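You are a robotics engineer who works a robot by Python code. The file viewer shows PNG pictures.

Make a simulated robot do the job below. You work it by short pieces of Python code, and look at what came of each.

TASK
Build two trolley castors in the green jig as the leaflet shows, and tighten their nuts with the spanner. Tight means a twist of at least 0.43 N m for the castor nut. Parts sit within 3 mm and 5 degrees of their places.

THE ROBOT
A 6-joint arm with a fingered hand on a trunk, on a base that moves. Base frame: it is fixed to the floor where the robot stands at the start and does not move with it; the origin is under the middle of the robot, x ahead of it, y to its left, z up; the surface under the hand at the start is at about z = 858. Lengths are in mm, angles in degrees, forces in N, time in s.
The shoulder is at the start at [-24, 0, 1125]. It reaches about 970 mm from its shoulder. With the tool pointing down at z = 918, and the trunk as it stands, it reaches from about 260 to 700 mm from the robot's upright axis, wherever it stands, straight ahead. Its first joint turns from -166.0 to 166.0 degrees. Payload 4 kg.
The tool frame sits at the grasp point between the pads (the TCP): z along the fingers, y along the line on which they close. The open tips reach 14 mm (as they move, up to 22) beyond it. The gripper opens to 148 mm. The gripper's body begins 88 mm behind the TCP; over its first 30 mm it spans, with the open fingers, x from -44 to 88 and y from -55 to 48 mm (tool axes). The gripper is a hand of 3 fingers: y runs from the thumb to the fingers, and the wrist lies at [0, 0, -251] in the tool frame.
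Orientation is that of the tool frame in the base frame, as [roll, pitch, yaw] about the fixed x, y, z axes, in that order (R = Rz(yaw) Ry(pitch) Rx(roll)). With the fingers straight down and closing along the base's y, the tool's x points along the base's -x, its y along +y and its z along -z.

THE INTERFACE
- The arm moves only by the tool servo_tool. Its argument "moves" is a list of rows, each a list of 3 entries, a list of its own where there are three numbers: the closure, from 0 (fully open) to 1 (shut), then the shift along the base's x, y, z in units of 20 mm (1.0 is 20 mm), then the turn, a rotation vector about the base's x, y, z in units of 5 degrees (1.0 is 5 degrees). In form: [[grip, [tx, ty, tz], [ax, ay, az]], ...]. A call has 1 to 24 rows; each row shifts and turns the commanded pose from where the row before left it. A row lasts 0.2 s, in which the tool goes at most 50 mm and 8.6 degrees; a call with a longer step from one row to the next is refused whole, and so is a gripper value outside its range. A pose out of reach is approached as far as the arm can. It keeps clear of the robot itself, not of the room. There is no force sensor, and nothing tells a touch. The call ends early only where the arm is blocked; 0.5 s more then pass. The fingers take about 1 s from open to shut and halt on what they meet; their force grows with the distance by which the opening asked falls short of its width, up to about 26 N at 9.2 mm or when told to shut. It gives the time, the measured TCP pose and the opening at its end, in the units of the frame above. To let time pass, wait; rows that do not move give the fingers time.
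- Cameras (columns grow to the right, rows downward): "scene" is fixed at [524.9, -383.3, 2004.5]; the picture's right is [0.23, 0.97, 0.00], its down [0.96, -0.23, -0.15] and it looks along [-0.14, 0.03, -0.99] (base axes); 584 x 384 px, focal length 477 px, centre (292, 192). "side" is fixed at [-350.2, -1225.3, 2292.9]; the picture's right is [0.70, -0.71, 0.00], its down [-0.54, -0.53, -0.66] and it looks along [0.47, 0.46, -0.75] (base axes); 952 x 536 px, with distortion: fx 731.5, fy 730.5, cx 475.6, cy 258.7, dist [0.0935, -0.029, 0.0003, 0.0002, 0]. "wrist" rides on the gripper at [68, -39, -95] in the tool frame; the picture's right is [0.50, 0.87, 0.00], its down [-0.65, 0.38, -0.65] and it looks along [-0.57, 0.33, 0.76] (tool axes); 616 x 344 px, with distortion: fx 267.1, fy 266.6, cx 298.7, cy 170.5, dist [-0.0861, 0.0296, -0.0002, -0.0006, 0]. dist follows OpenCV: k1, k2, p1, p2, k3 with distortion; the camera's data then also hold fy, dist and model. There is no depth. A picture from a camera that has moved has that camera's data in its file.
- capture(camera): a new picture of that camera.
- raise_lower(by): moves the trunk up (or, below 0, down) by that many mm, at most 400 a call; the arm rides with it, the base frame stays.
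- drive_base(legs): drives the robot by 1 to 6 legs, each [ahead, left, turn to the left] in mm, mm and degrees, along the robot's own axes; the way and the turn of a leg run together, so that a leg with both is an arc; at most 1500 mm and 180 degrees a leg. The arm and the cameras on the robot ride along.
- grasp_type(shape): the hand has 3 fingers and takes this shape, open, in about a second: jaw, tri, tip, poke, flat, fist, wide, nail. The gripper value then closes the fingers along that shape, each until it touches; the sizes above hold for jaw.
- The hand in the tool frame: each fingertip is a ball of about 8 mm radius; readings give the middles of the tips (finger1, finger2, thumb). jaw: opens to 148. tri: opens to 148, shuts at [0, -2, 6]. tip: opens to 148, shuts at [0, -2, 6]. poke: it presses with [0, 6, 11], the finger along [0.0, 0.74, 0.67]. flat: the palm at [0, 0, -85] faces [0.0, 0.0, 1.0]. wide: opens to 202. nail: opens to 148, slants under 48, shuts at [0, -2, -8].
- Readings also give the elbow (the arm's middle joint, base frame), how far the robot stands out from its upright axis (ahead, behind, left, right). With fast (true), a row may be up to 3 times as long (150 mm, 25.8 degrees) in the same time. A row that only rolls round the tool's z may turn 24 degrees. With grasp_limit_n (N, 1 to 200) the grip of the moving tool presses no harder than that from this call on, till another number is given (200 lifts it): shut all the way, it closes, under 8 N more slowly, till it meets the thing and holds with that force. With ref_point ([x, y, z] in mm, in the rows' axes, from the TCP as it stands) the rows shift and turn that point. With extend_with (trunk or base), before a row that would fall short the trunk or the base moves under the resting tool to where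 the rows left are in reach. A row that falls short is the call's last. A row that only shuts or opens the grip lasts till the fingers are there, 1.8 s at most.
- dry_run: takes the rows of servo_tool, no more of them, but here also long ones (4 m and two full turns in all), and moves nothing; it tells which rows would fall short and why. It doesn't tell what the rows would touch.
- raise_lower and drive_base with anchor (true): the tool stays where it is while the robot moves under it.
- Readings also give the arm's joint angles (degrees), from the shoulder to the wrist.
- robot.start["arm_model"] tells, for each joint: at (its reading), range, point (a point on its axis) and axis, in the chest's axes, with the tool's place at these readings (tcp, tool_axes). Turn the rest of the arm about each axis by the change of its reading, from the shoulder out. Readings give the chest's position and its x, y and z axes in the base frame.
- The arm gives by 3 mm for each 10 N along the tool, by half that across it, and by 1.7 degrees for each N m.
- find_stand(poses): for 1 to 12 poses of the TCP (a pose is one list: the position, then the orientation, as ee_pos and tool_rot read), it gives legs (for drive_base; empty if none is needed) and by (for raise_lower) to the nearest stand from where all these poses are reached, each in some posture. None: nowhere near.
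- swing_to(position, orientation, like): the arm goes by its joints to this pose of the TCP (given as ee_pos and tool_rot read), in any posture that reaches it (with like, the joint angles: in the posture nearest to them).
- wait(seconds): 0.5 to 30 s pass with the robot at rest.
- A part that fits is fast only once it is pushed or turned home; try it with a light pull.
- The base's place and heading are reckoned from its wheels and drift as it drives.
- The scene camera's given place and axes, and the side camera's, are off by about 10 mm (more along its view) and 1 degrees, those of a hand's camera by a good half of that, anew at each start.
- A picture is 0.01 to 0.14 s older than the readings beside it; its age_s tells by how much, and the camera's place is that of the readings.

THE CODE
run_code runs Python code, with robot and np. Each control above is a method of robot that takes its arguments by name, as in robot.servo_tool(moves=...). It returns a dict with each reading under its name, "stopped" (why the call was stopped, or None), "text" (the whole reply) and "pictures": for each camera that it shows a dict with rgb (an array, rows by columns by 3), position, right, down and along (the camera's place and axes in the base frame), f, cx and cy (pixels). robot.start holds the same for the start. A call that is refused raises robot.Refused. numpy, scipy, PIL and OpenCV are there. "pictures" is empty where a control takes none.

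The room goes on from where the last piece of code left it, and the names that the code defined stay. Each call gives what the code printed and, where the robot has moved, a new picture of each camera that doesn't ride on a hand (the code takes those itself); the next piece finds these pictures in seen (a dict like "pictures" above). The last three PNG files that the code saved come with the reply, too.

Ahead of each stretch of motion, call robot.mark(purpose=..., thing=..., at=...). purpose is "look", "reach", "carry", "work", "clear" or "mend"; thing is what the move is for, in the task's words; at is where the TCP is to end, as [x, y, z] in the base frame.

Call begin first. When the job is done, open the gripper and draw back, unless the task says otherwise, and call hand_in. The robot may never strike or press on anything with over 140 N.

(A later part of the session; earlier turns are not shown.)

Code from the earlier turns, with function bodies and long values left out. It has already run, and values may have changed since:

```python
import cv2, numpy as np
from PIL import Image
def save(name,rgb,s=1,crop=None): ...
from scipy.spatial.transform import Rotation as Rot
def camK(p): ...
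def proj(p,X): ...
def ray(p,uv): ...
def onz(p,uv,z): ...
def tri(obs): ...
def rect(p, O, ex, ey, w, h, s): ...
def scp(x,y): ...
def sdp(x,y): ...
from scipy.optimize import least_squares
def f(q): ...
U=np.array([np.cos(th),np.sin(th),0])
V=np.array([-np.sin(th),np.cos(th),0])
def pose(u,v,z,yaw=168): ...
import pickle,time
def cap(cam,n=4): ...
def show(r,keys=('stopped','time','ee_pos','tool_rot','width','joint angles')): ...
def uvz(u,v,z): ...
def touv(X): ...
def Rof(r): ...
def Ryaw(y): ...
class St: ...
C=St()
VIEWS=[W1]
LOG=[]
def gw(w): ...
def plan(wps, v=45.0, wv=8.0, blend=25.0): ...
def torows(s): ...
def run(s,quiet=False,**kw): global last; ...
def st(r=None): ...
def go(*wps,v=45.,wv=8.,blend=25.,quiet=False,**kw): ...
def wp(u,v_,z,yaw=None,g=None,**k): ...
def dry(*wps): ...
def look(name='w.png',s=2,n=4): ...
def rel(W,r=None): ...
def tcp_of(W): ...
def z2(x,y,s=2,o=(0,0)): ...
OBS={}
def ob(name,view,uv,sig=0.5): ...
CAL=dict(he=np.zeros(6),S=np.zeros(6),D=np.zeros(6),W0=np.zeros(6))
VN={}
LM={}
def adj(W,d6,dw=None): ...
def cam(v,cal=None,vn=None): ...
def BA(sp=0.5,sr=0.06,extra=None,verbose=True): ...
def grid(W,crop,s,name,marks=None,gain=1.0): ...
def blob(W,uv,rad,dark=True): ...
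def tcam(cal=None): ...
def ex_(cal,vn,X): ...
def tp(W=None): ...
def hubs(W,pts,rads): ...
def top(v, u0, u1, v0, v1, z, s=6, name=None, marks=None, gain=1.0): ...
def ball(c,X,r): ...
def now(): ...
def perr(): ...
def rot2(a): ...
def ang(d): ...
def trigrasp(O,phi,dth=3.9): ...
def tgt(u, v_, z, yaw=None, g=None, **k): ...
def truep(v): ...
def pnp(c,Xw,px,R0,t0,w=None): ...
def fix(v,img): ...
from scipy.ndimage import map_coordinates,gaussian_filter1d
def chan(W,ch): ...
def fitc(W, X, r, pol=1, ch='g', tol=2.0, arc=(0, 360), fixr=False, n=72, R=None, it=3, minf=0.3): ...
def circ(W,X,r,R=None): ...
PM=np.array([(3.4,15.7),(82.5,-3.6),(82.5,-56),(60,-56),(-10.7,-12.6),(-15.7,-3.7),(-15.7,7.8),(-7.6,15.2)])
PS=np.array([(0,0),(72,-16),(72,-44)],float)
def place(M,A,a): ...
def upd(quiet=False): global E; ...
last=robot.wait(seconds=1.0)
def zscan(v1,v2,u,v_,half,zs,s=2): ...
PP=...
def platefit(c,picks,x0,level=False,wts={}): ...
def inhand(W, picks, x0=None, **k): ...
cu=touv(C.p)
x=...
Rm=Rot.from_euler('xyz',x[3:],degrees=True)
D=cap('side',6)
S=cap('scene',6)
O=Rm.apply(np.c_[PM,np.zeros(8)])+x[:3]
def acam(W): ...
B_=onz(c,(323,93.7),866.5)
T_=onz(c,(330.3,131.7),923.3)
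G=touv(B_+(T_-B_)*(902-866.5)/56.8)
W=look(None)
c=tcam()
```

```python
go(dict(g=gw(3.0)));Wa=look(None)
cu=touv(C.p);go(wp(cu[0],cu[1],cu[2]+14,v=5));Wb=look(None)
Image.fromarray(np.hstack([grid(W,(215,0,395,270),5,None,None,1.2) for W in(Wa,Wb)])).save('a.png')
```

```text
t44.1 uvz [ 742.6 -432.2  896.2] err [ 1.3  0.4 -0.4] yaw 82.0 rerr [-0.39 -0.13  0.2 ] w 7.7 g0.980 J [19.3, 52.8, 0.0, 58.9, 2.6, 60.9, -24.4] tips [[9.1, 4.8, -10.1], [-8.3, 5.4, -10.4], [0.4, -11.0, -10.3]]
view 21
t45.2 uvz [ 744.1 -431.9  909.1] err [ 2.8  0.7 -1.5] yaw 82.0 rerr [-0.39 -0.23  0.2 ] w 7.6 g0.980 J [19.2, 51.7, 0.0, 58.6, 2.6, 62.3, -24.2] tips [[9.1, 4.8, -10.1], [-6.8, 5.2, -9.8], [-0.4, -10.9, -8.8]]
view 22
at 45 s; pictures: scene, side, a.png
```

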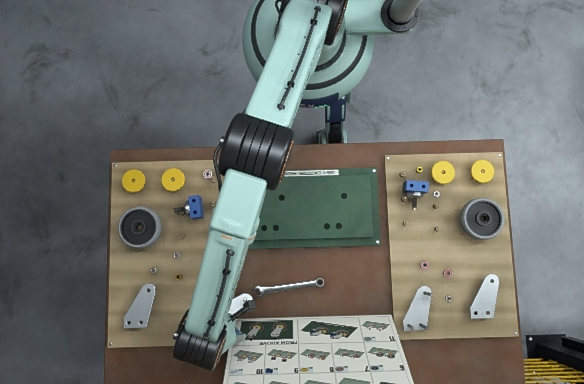

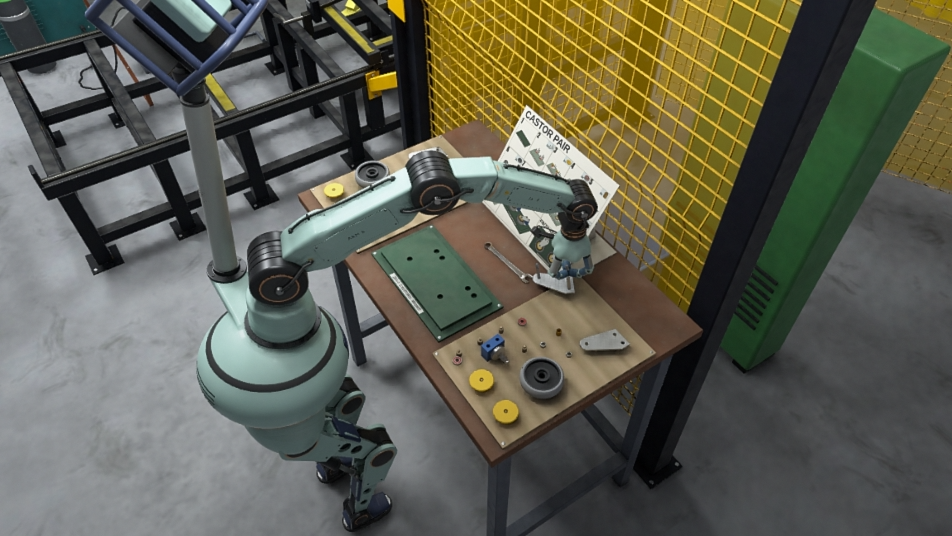

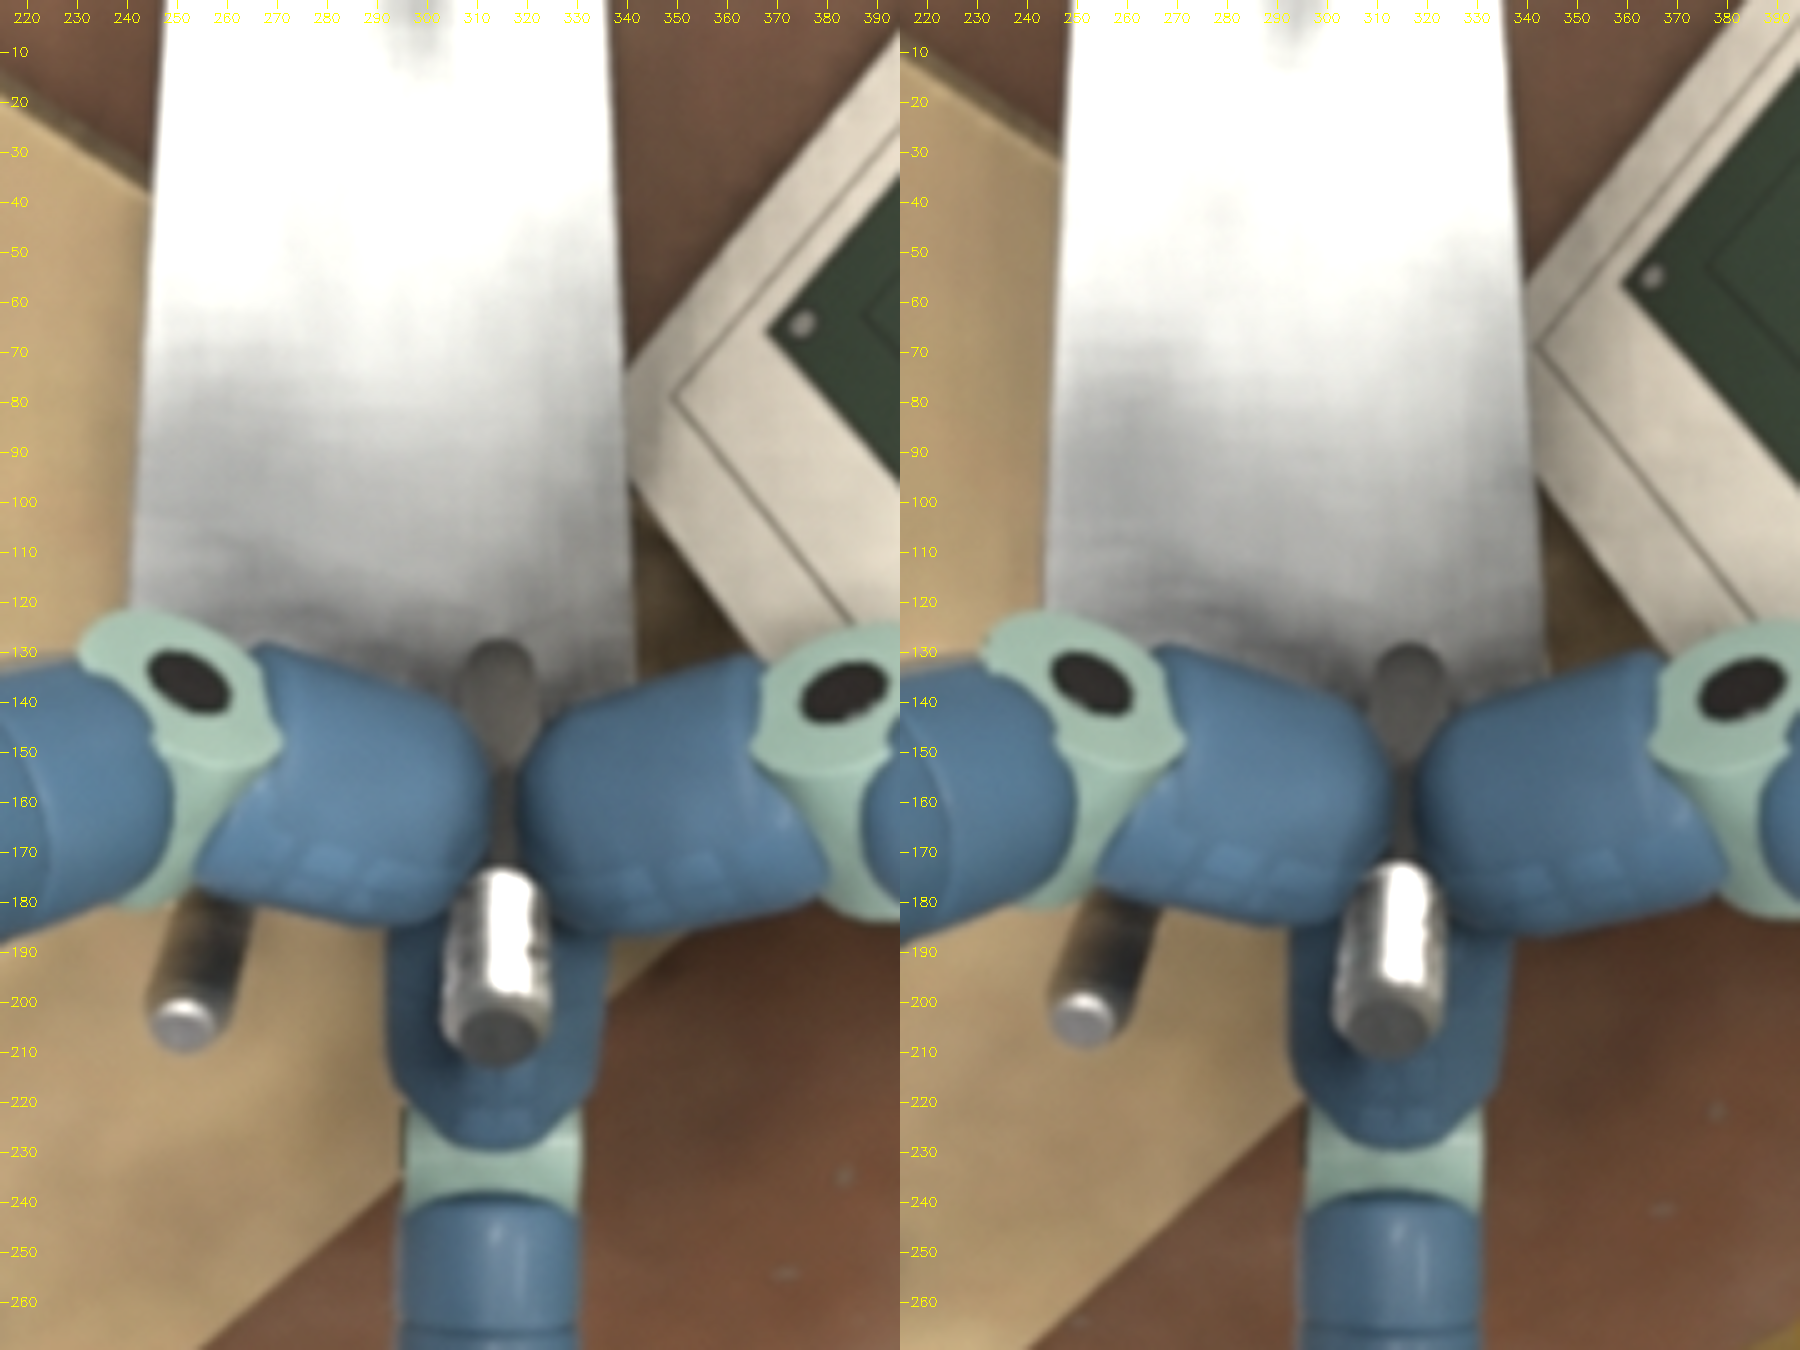

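```python
C.t=np.zeros(2)
def Rcmd(yaw,t): return Rot.from_rotvec(t[0]*U+t[1]*V,degrees=True)*Ryaw(yaw)
def plan(wps,v=45.,wv=8.,blend=25.):
    pts=[np.r_[C.p,C.yaw,C.g,C.t]];sp=[]
    for w in wps:
        q=pts[-1].copy()
        if w.get('p') is not None:q[:3]=w['p']
        if w.get('yaw') is not None:q[3]=w['yaw']
        if w.get('g') is not None:q[4]=w['g']
        if w.get('t') is not None:q[5:7]=w['t']
        pts.append(q);sp.append(w.get('v',v))
    D=[pts[0]];S=[]
    for i in range(1,len(pts)):
        a,b=pts[i-1],pts[i];L=np.linalg.norm((b-a)[:3])
        bl=wps[i-1].get('b',blend)
        if i<len(pts)-1 and bl>0 and L>1 and np.linalg.norm((pts[i+1]-b)[:3])>1:
            c=pts[i+1];L2=np.linalg.norm((c-b)[:3])
            e0=b+(a-b)*min(bl/L,.5);e1=b+(c-b)*min(bl/L2,.5)
            D.append(e0);S.append(sp[i-1])
            for t in np.linspace(0,1,9)[1:]:
                D.append((1-t)**2*e0+2*t*(1-t)*b+t*t*e1);S.append(sp[i-1]*(1-t)+sp[i]*t)
        else: D.append(b);S.append(sp[i-1])
    D=np.array(D);d=np.diff(D,axis=0)
    dt=np.maximum.reduce([np.linalg.norm(d[:,:3],axis=1)/np.array(S),np.linalg.norm(d[:,[3,5,6]],axis=1)/wv,np.abs(d[:,4])/0.25,np.full(len(d),1e-6)])
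    t=np.r_[0,np.cumsum(dt)];n=max(1,int(np.ceil(t[-1]-1e-4)))
    tt=np.linspace(0,t[-1],n+1)[1:]
    return np.stack([np.interp(tt,t,D[:,k]) for k in range(7)],1)
def torows(s):
    rows=[];p=C.p.copy();R=Rcmd(C.yaw,C.t)
    for q in s:
        R2=Rcmd(q[3],q[5:7]);rv=(R2*R.inv()).as_rotvec(degrees=True)/5
        rows.append([float(np.clip(q[4],0,1)),[float(x) for x in np.round((q[:3]-p)/20,7)],[float(x) for x in np.round(rv,7)]]);p=q[:3];R=R2
    return rows
def run(s,quiet=False,**kw):
    global last
    for i in range(0,len(s),24):
        ss=s[i:i+24]
        r=robot.servo_tool(moves=torows(ss),**kw);last=r
        C.p=ss[-1][:3].copy();C.yaw=float(ss[-1][3]);C.g=float(ss[-1][4]);C.t=ss[-1][5:7].copy()
        LOG.append((C.p.copy(),C.yaw,C.g,{k:v for k,v in r.items() if k!='pictures'}))
        if r['stopped']: print('STOPPED',r['stopped']);print(r['text']);st();raise RuntimeError('stopped')
    if not quiet: st()
    return r
def st(r=None):
    r=r or last
    e=(Rof(r)*Rcmd(C.yaw,C.t).inv()).as_rotvec(degrees=True)
    print('t%.1f'%r['time'],'uvz',touv(r['ee_pos']).round(1),'err',(touv(r['ee_pos'])-touv(C.p)).round(1),'yaw %.1f'%C.yaw,'rerr',touv(e).round(2),'w',r['width'],'J6',r['joint angles'][6],'tips',r['fingertips'])
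def perr():
    p_,R_=now();return touv(p_-C.p),touv((Rot.from_matrix(R_)*Rcmd(C.yaw,C.t).inv()).as_rotvec(degrees=True))
def edgepts(W,p0,p1,n=12,tol=4,ch='g',pol=0):
    g=chan(W,ch);p0=np.array(p0,float);p1=np.array(p1,float);e=(p1-p0)/np.linalg.norm(p1-p0);nn=np.array([-e[1],e[0]]);out=[]
    for t in np.linspace(0,1,n):
        s=np.arange(-tol,tol+.01,.1);q=p0+(p1-p0)*t+s[:,None]*nn
        pr=sum(map_coordinates(g,[(q+e*k)[:,1],(q+e*k)[:,0]],order=3,mode='nearest') for k in(-1,0,1))
        gr=gaussian_filter1d(pr,3,order=1);gr=np.abs(gr) if not pol else gr*pol
        out.append(q[gr[5:-5].argmax()+5])
    return np.array(out)
BUV=np.array([U,V,[0,0,1.]])
def platefit2(c,picks,edges,x0,wts={}):
    ks=list(picks);M=np.array([PP[k] for k in ks],float);px=np.array([picks[k] for k in ks],float);w=np.array([wts.get(k,.35 if k=='aT' else 1) for k in ks])[:,None]
    rays={k:ray(c,v) for k,v in edges.items()}
    def f(x):
        R=Rot.from_euler('xyz',x[3:],degrees=True);res=[((proj(c,(R.apply(M)+x[:3])@BUV)-px)*w).ravel()]
        for (i,j),(Cc,vv) in rays.items():
            a=(R.apply(np.r_[PM[i],0])+x[:3])@BUV;b=(R.apply(np.r_[PM[j],0])+x[:3])@BUV
            n=np.cross(a-Cc,b-Cc);n/=np.linalg.norm(n);res.append(vv@n*267*.5)
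        return np.concatenate(res)
    r=least_squares(f,x0,loss='soft_l1');sd=np.sqrt(np.diag(np.linalg.inv(r.jac.T@r.jac)))*.4
    print('plate A',r.x[:3].round(2),'rpy',r.x[3:].round(2),'res',np.abs(r.fun).max().round(1),'sd',sd.round(2));return r.x
# check of the edge model on a level view
W=VIEWS[4];e0=edgepts(W,(365,5),(358,150));e1=edgepts(W,(277,5),(257.5,143))
x4=platefit(cam(4),{k:OBS[k][4][0] for k in('aT','lT','sT','lB','sB')},[683,-452,868,0,0,2],level=True)
for e in(e0,e1): print(((touv(onz(cam(4),e,x4[2]))[:,:2]-x4[:2])@rot2(-x4[5]).T)[[0,5,11]].round(2).tolist())
grid(VIEWS[22],(235,110,350,225),10,'a.png',None,1.3)
```

```text
plate A [ 684.96 -452.45  867.22] rpy [0.   0.   1.67] res 0.6
[[7.78, 14.68], [33.5, 8.36], [76.89, -2.07]]
[[-3.15, -17.67], [18.68, -30.81], [54.69, -52.6]]
at 45 s; pictures: a.png
```

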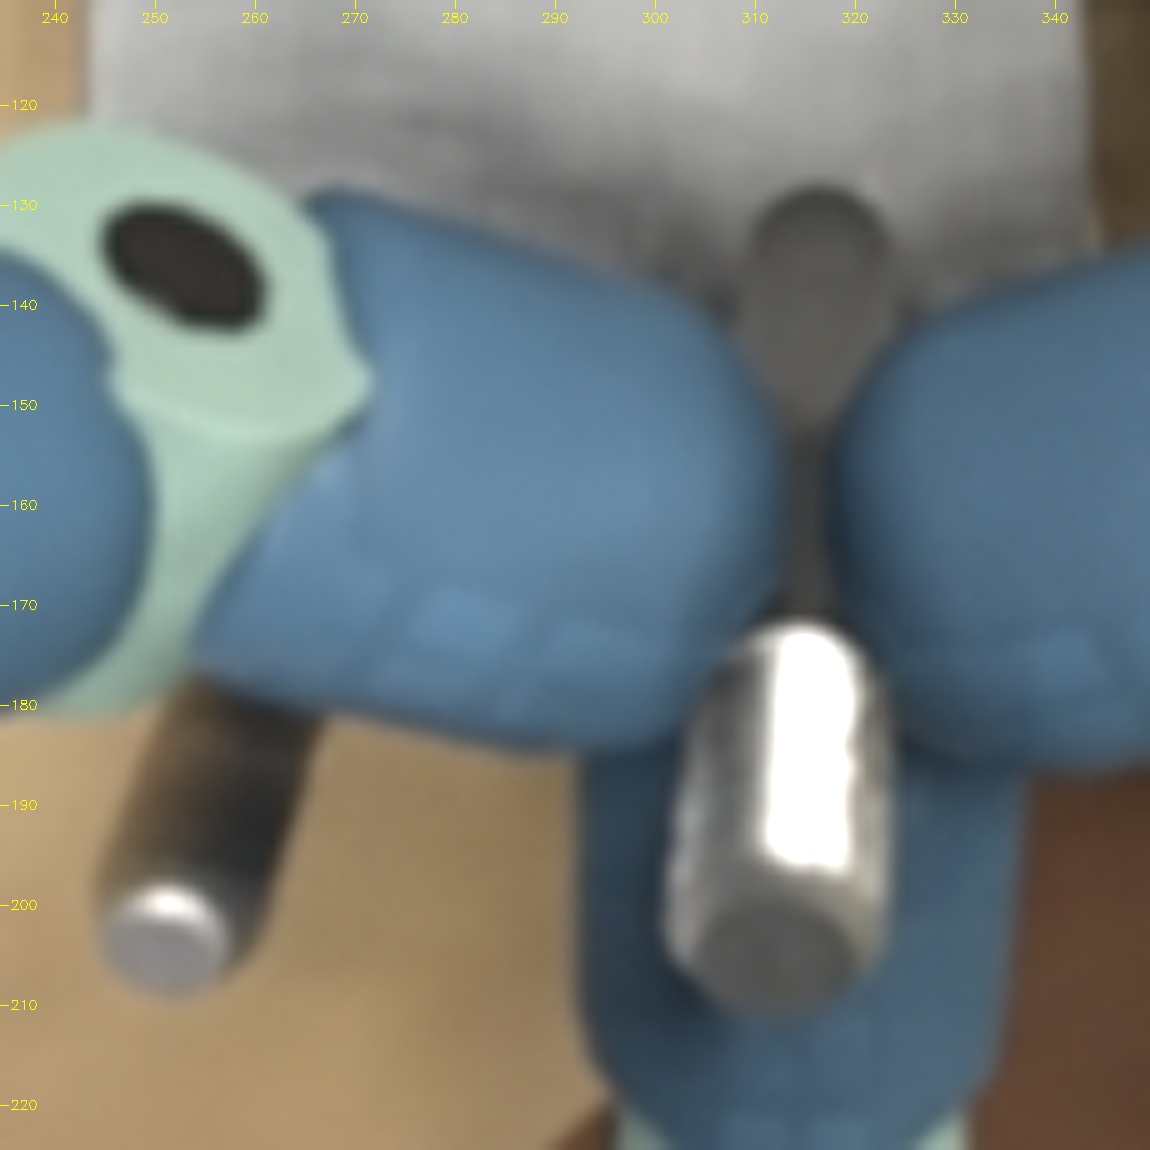

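```python
PM[4]=(-10.7,-13.1)
def plate_in_hand(W,picks,ee,x0):
    c=adj(W,CAL['he']);p_,R_=tcp_of(W)
    x=platefit2(c,picks,{(0,1):edgepts(W,*ee[0]),(3,4):edgepts(W,*ee[1])},x0)
    Rw=BUV.T@Rot.from_euler('xyz',x[3:],degrees=True).as_matrix();Aw=x[:3]@BUV
    return R_.T@Rw,R_.T@(Aw-p_),x
def hand_for(Rh,ah,A,rpy):
    Rw=BUV.T@Rot.from_euler('xyz',rpy,degrees=True).as_matrix();R_=Rw@Rh.T;p_=np.array(A,float)@BUV-R_@ah
    z=-R_[:,2];ax=np.cross([0,0,1.],z);tv=ax/max(np.linalg.norm(ax),1e-9)*np.degrees(np.arcsin(np.linalg.norm(ax)))
    R0=Rot.from_rotvec(-tv,degrees=True).as_matrix()@R_;yaw=np.degrees(np.arctan2(R0[1,0],R0[0,0]))
    yaw=yaw+360*round((C.yaw-yaw)/360)
    return touv(p_),yaw,touv(tv)[:2]
Rh,ah,x=plate_in_hand(VIEWS[22],dict(lT=(312.3,205.7),sT=(251.2,204.2),lB=(316.5,133.8)),(((335.3,4),(343.2,120)),((249.5,4),(243.6,115))),[695,-381,874,0,-5,-35])
HR=np.array([touv(LM[k]) for k in('h1','h3','h2')]);HL=np.array([touv(LM[k]) for k in('h4','h6','h5')]);print(HR.round(2),HL.round(2))
AR=HR[:,:2].mean(0)-PS.mean(0);AL=HL[:,:2].mean(0)-PS.mean(0);ZJ=np.r_[HR[:,2],HL[:,2]].mean();print(AR,AL,ZJ)
pp,yw,tl=hand_for(Rh,ah,[AR[0],AR[1],ZJ+3.3],[0,-1.5,0]);print(pp,yw,tl)
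robot.mark(purpose='carry',thing='fork plate (right)',at=list(uvz(*pp)))
cu=touv(C.p)
go(wp(cu[0]-3,cu[1],935,v=15,b=15),wp(pp[0]+10,pp[1]-8,pp[2]+35,yw,t=tl,v=28,b=20),wp(pp[0]-1,pp[1],pp[2]+17,v=12))
W=look('w.png');upd()
```

```text
plate A [ 696.44 -380.52  872.94] rpy [  1.38  -7.43 -33.27] res 0.6 sd [0.22 0.25 0.33 0.23 0.39 0.23]
[[ 457.51 -290.68  869.9 ]
 [ 529.35 -306.41  869.84]
 [ 529.1  -334.34  870.29]] [[ 457.29 -141.2   869.81]
 [ 529.06 -156.89  869.59]
 [ 529.19 -184.71  869.39]]
[ 457.31771784 -290.47278029] [ 457.18031489 -140.9334056 ] 869.8024358189492
[ 528.07937379 -306.3786173   903.5668809 ] 115.22278075376627 [-1.45768293  5.67899965]
t48.0 uvz [ 527.8 -308.5  920.3] err [ 0.7 -2.1 -0.3] yaw 115.2 rerr [ 0.17 -0.14 -0.13] w 7.6 J6 -47.4 tips [[9.1, 4.8, -10.1], [-8.1, 4.3, -9.7], [0.0, -10.0, -8.8]]
view 23
true [ 528.61 -307.01  920.36] E [ 1.53 -0.63 -0.21] cam-ee [1.7 3.  0.1] rot [ 0.07  0.02 -0.02]
at 48 s; pictures: scene, side, w.png
```

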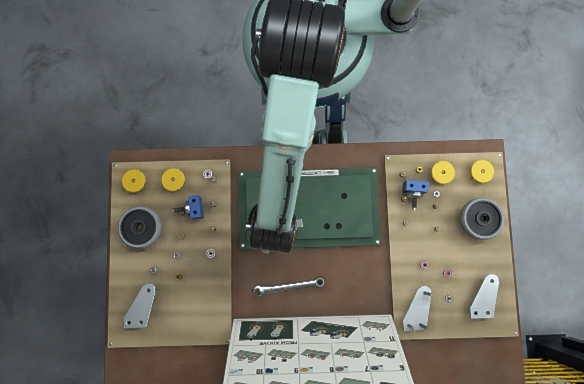

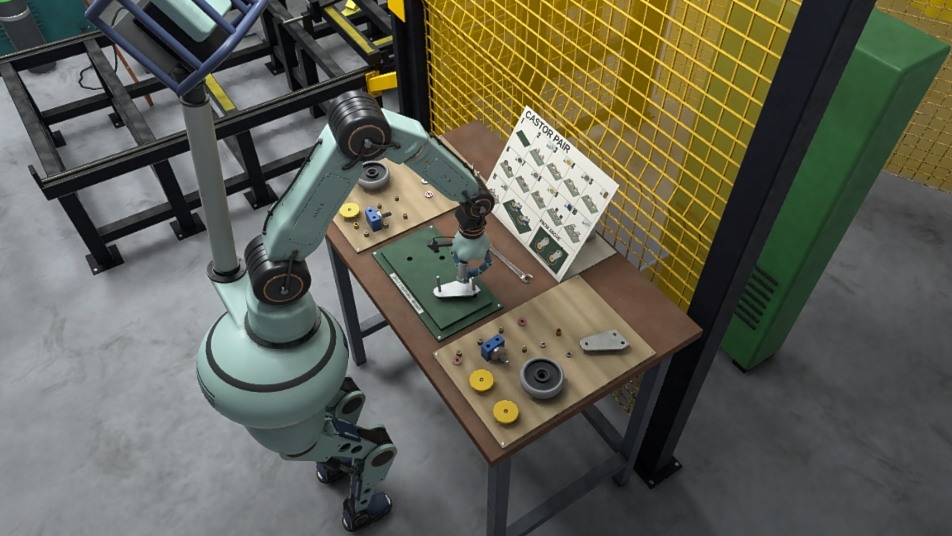

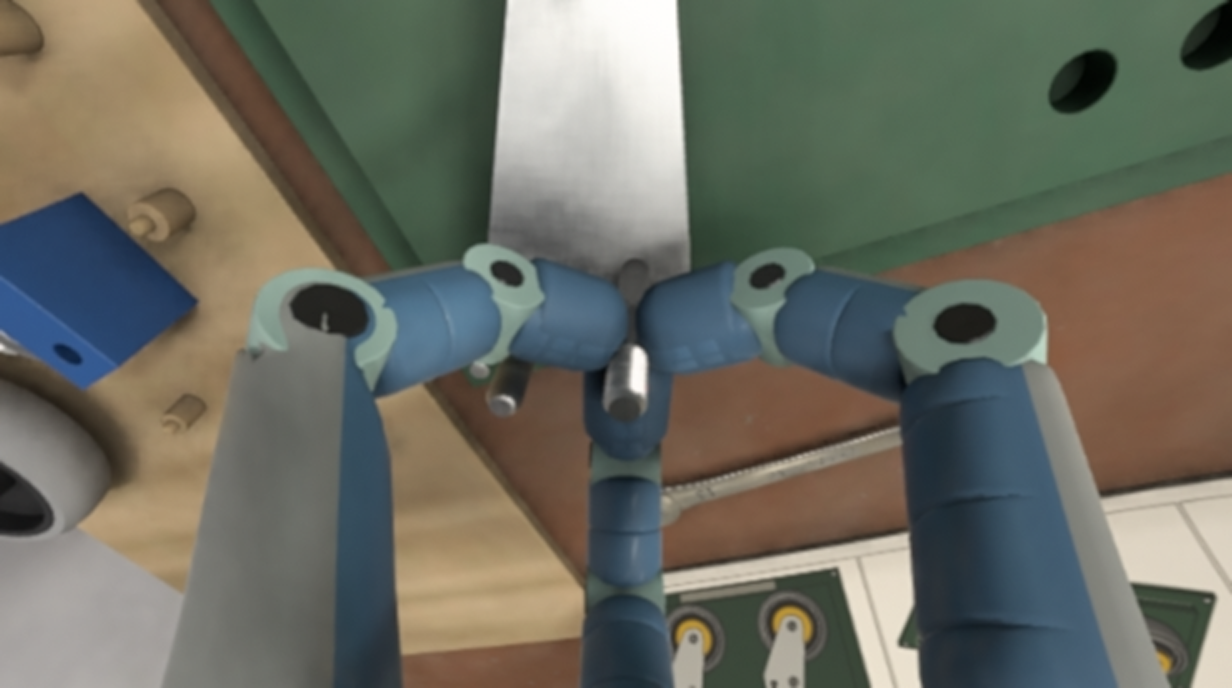

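```python
v=23;c=cam(v)
for k in('h5','h6'):
    X,r_,e,n=fitc(c,LM[k],7.25,1,tol=3,fixr=(k=='h6'));print(k,touv(X-LM[k]).round(2),r_,e,n);ob(k,v,proj(c,X),.2 if k=='h5' else .4)
ob('jigBL',v,blob(VIEWS[v],z2(480,370),(6,6),False),.5)
a1=grid(VIEWS[v],(55,85,115,135),8,None,None,1.2);a2=grid(VIEWS[v],(70,185,130,235),8,None,None,1.2);a3=grid(VIEWS[v],(215,160,275,210),8,None,[OBS['jigBL'][v][0]],1.2)
b1=grid(VIEWS[8],(175,25,235,75),8,None,None,1.2);b2=grid(VIEWS[8],(220,100,280,150),8,None,None,1.2);b3=grid(VIEWS[v],(285,170,345,220),8,None,None,1.2)
Image.fromarray(np.vstack([np.hstack([a1,a2,a3]),np.hstack([b1,b2,b3])])).save('a.png')
grid(VIEWS[v],(235,110,350,225),10,'b.png',None,1.3)
```

```text
h5 [0.53 1.05 0.  ] 7.449065574518762 0.03645006365428127 72
h6 [0.59 0.77 0.  ] 7.25 0.04939606226795146 38
at 48 s; pictures: a.png, b.png
```

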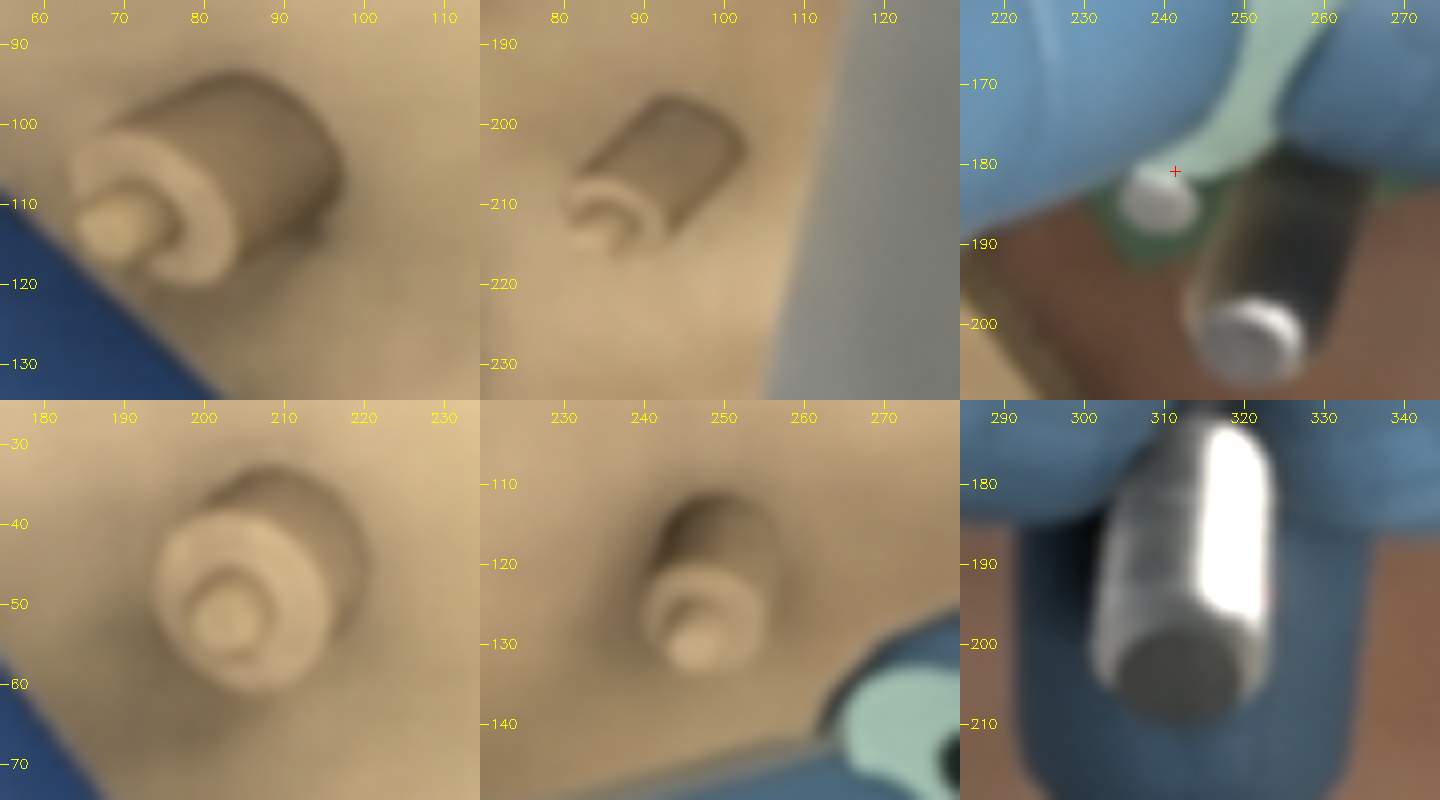

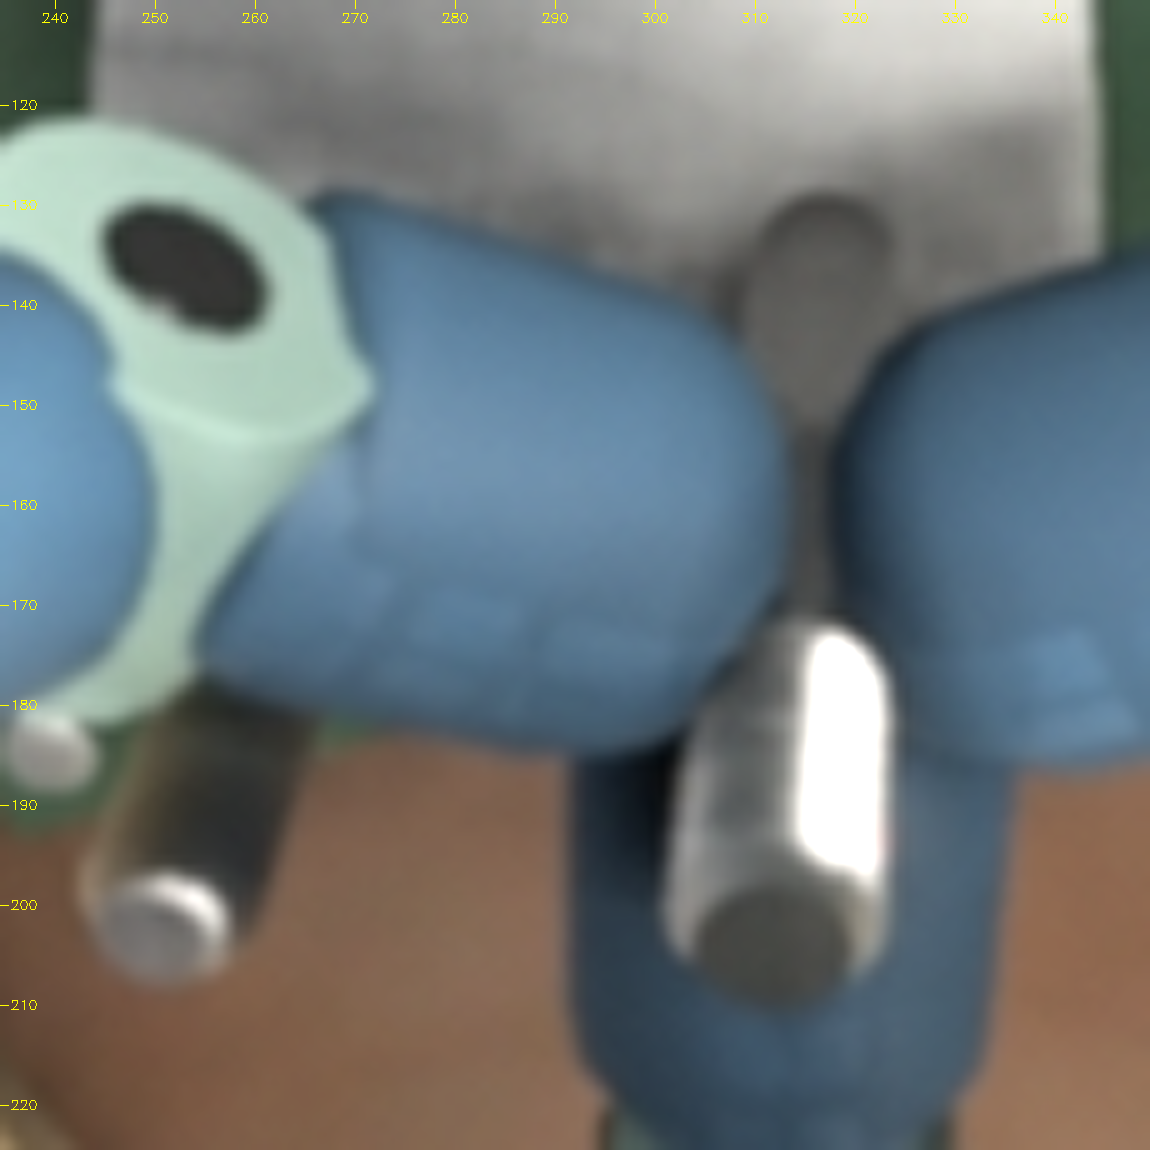

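```python
ob('jigBL',23,(239.5,184.5),.4);ob('pg1',23,(67.7,113.8));ob('pg1',8,(202.8,51.7));ob('pg2',23,(84,213.7));ob('pg2',8,(246.3,130.5))
def prior(v):
    W=VIEWS[v];return np.r_[(np.array(W['r']['ee_pos'])-tcp_of(W)[0])/2,0,0,0]
import inspect
def BA(sp=0.7,sr=0.08,extra=None,verbose=False):
    extra=extra or ex_
    names=[k for k in OBS if len(OBS[k])>1];vs=sorted({v for k in names for v in OBS[k] if isinstance(v,int)})
    X0=np.array([LM[k] if k in LM else tri([(cam(v),o[0]) for v,o in OBS[k].items()])[0] for k in names])
    byv={}
    for i,k in enumerate(names):
        for v,o in OBS[k].items(): byv.setdefault(v,[]).append((i,o[0],o[1]))
    byv={v:(np.array([a[0] for a in l]),np.array([a[1] for a in l]),np.array([a[2] for a in l])) for v,l in byv.items()}
    pr={v:prior(v) for v in vs}
    def un(x):
        cal=dict(he=x[:6],S=x[6:12],D=x[12:18],W0=x[18:24]);vn={v:x[24+6*i:30+6*i] for i,v in enumerate(vs)}
        return cal,vn,x[24+6*len(vs):].reshape(-1,3)
    def f(x):
        cal,vn,X=un(x);res=[]
        for v,(ii,uv,sg) in byv.items(): res.append(((proj(cam(v,cal,vn),X[ii])-uv)/sg[:,None]).ravel())
        res+=[cal['he']/[4,4,4,.6,.6,.6],cal['S']/[12,12,20,1,1,1],cal['D']/[12,12,20,1,1,1],cal['W0']/[6,6,1,.1,.1,.7]]+[(vn[v]-pr[v])/[sp,sp,sp,sr,sr,sr] for v in vs]
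        res.append(extra(cal,vn,dict(zip(names,X))))
        return np.concatenate(res)
    x0=np.r_[CAL['he'],CAL['S'],CAL['D'],CAL['W0'],np.concatenate([VN.get(v,pr[v]) for v in vs]),X0.ravel()]
    r=least_squares(f,x0,loss='soft_l1',f_scale=2.,max_nfev=8)
    cal,vn,X=un(r.x);CAL.update(cal);VN.update(vn);LM.update(dict(zip(names,X)))
    sd=np.sqrt(np.diag(np.linalg.inv(r.jac.T@r.jac)))
    print('he',cal['he'].round(2),'sd',sd[:6].round(2),'rms',np.sqrt(np.mean(r.fun**2)).round(2))
def rep(*ks):
    for k in ks:print(k,touv(LM[k]).round(2),{v:round(float(np.linalg.norm(proj(cam(v),LM[k])-o[0])),1) for v,o in OBS[k].items()})
t_=time.time();BA();print(time.time()-t_)
rep('h1','h2','h3','h4','h5','h6','jigBL','pg1','pg2','trc')
for v in VN:
    W=VIEWS[v]
    if 'cmd' in W: c_=W['cmd'][0];print(v,'cam',touv(tcp_of(W)[0]-c_).round(1),'ee',touv(np.array(W['r']['ee_pos'])-c_).round(1),'BA',touv(tcp_of(W)[0]+VN[v][:3]-c_).round(1),VN[v][3:].round(2))
W=VIEWS[23];x=platefit2(cam(23),dict(lT=(311.9,204.3),sT=(250.3,202.9),lB=(317.1,134.4)),{(0,1):edgepts(W,(338.5,4),(344.2,120)),(3,4):edgepts(W,(253.3,4),(244,115))},[457,-290,890,0,-2,0])
R=Rot.from_euler('xyz',x[3:],degrees=True);heads=R.apply(np.c_[PS,[-9,-9,-9]])+x[:3]
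HR=np.array([touv(LM[k]) for k in('h1','h3','h2')]);print(heads.round(2),(HR-heads).round(2))
```

```text
he [-6.91  0.2   1.98 -0.33 -0.09 -0.94] sd [0.47 1.11 1.52 0.12 0.14 0.09] rms 1.57
8.993256092071533
h1 [ 457.51 -290.68  869.9 ] {'S': 0.0, 'D': 0.0}
h2 [ 529.11 -334.33  870.3 ] {'S': 0.0, 'D': 0.1, 0: 0.4, 8: 0.1}
h3 [ 529.36 -306.4   869.85] {'S': 0.0, 'D': 0.1, 0: 0.1, 8: 0.1}
h4 [ 457.29 -141.2   869.81] {'S': 0.1, 'D': 0.1, 0: 0.1}
h5 [ 529.15 -184.67  869.4 ] {'S': 0.2, 'D': 0.1, 0: 0.2, 'W0': 0.9, 23: 0.1}
h6 [ 529.07 -156.93  869.56] {'S': 0.1, 'D': 0.1, 0: 0.1, 'W0': 0.3, 23: 0.5}
jigBL [ 568.78 -386.31  858.91] {'S': 0.1, 'D': 0.0, 0: 0.0, 23: 0.9}
pg1 [ 467.83 -453.15  877.97] {23: 1.3, 8: 0.5}
pg2 [ 507.21 -432.05  928.51] {23: 10.5, 8: 12.8}
trc [ 795.37 -415.07  858.29] {3: 0.7, 4: 0.7, 9: 0.4, 16: 0.2, 12: 0.7, 8: 0.6, 0: 0.4}
1 cam [ 2.4  1.9 -1.3] ee [ 2.2  0.9 -0.3] BA [ 2.8  1.8 -2. ] [ 0.01 -0.   -0.02]
2 cam [ 0.1  2.  -4.1] ee [ 0.6  1.8 -3.8] BA [ 0.7  2.3 -4.6] [ 0.    0.01 -0.02]
3 cam [-0.1  4.3 -2.8] ee [ 0.5  2.5 -2.4] BA [ 0.4  4.1 -1.9] [ 0.03 -0.01 -0.  ]
4 cam [ 1.2  1.9 -2.2] ee [-0.3  2.7 -2.4] BA [ 0.9  3.2 -2.8] [-0.02 -0.01  0.01]
8 cam [ 0.3  0.4 -2.6] ee [-0.7  1.1 -1.1] BA [ 1.2  1.  -2.7] [-0.03 -0.07  0.16]
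12 cam [ 2.6  2.8 -0.3] ee [ 1.6  0.9 -0.4] BA [ 2.2  2.1 -0.1] [-0.04  0.03 -0.  ]
13 cam [ 2.6  2.8 -0.4] ee [ 1.6  0.9 -0.3] BA [ 2.3  1.9 -0.3] [-0.04  0.02 -0.04]
9 cam [ 3.5  2.6 -1.3] ee [ 2.8  1.2 -0.6] BA [ 2.8  2.7 -1.1] [ 0.    0.02 -0.02]
16 cam [ 1.   0.9 -0.4] ee [ 0.9 -0.3 -0. ] BA [ 1.   0.9 -0.4] [ 0.  0. -0.]
23 cam [ 2.4  0.8 -0.2] ee [ 0.7 -2.1 -0.3] BA [ 1.5 -0.6 -0.2] [ 0.11 -0.04 -0.04]
plate A [ 458.4  -289.2   888.87] rpy [ 0.22 -2.83 -0.99] res 0.4 sd [0.23 0.2  0.33 0.22 0.37 0.23]
[[ 458.84 -289.18  879.88]
 [ 530.47 -306.42  883.38]
 [ 529.99 -334.42  883.27]] [[ -1.34  -1.5   -9.98]
 [ -1.11   0.02 -13.53]
 [ -0.88   0.09 -12.97]]
at 48 s; pictures: none, as the robot has not moved
```

```python
del OBS['pg2'];LM.pop('pg2');BA();rep('h1','h2','h3','h5','h6','jigBL','pg1');print(VN[23].round(2),touv(VN[23][:3]))
x=platefit2(cam(23),dict(lT=(311.9,204.3),sT=(250.3,202.9),lB=(317.1,134.4)),{(0,1):edgepts(W,(338.5,4),(344.2,120)),(3,4):edgepts(W,(253.3,4),(244,115))},[457,-290,890,0,-2,0])
R=Rot.from_euler('xyz',x[3:],degrees=True);heads=R.apply(np.c_[PS,[-9,-9,-9]])+x[:3]
HR=np.array([touv(LM[k]) for k in('h1','h3','h2')]);print(heads.round(2),(HR-heads).round(2))
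def move_obj(x,A,rpy,ptrue):
    # change of hand pose that takes the object from pose x to (A,rpy); all in table axes
    R0=Rot.from_euler('xyz',x[3:],degrees=True);R1=Rot.from_euler('xyz',rpy,degrees=True);dR=R1*R0.inv()
    p1=np.array(A)+dR.apply(ptrue-x[:3]);R_=(BUV.T@dR.as_matrix()@BUV)@Rcmd(C.yaw,C.t).as_matrix()
    z=-R_[:,2];ax=np.cross([0,0,1.],z);tv=ax/max(np.linalg.norm(ax),1e-9)*np.degrees(np.arcsin(np.linalg.norm(ax)))
    Ry=Rot.from_rotvec(-tv,degrees=True).as_matrix()@R_;yaw=np.degrees(np.arctan2(Ry[1,0],Ry[0,0]));yaw+=360*round((C.yaw-yaw)/360)
    return touv(C.p)+p1-ptrue,yaw,touv(tv)[:2]
AR=HR[:,:2].mean(0)-PS.mean(0)
pt=touv(truep(23)[0]);q,yw,tl=move_obj(x,[AR[0],AR[1],869.9+3.5],[0,-1,0],pt);print(q,yw,tl,touv(C.p))
```

```text
he [-6.88  0.18  1.99 -0.32 -0.12 -0.94] sd [0.45 1.1  1.49 0.12 0.14 0.09] rms 0.48
h1 [ 457.01 -290.99  870.01] {'S': 0.0, 'D': 0.0}
h2 [ 528.67 -334.72  870.54] {'S': 0.0, 'D': 0.2, 0: 0.4, 8: 0.1}
h3 [ 528.9  -306.8   870.15] {'S': 0.1, 'D': 0.1, 0: 0.1, 8: 0.0}
h5 [ 528.72 -184.81  869.34] {'S': 0.2, 'D': 0.1, 0: 0.2, 'W0': 1.0, 23: 0.0}
h6 [ 528.73 -157.08  869.35] {'S': 0.1, 'D': 0.1, 0: 0.1, 'W0': 0.2, 23: 0.1}
jigBL [ 568.17 -386.86  859.27] {'S': 0.2, 'D': 0.0, 0: 0.1, 23: 0.1}
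pg1 [ 466.97 -453.34  878.66] {23: 0.2, 8: 0.2}
[-1.27 -0.93 -0.02  0.02 -0.   -0.02] [-1.0519582  -1.17297538 -0.01646957]
plate A [ 458.09 -289.15  888.92] rpy [ 0.12 -2.79 -0.99] res 0.4 sd [0.23 0.2  0.33 0.22 0.37 0.23]
[[ 458.52 -289.14  879.93]
 [ 530.15 -306.38  883.41]
 [ 529.67 -334.38  883.35]] [[ -1.52  -1.85  -9.92]
 [ -1.25  -0.42 -13.26]
 [ -1.    -0.35 -12.81]]
[ 527.09727098 -306.79036359  902.85696241] 116.2286438198945 [-1.67472854  7.44544741] [ 527.07937379 -306.3786173   920.5668809 ]
at 48 s; pictures: none, as the robot has not moved
```

```python
go(wp(q[0],q[1],q[2]+8,yw,t=tl,v=5,b=1),wp(q[0],q[1],q[2]-1,v=2.5))
W=look('w.png');upd();v=len(VIEWS)-1
grid(W,(215,110,350,225),10,'b.png',None,1.3)
D=cap('side',6);O=place(PM,AR,0)
top(fix('D',D),430,570,-370,-250,873.5,6,'a.png',marks=[O]+[np.r_[s,4] for s in place(PS,AR,0)])
```

```text
t49.5 uvz [ 528.6 -306.9  900.9] err [ 1.5 -0.1 -1. ] yaw 116.2 rerr [ 0.04  0.02 -0.13] w 7.6 J6 -47.1 tips [[9.1, 4.8, -10.1], [-8.1, 4.3, -9.7], [0.1, -10.5, -10.0]]
view 24
true [ 528.37 -306.35  901.05] E [ 1.27  0.44 -0.81] cam-ee [-0.4  1.1  0.3] rot [-0.01 -0.16 -0.02]
at 50 s; pictures: scene, side, w.png, b.png, a.png
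```

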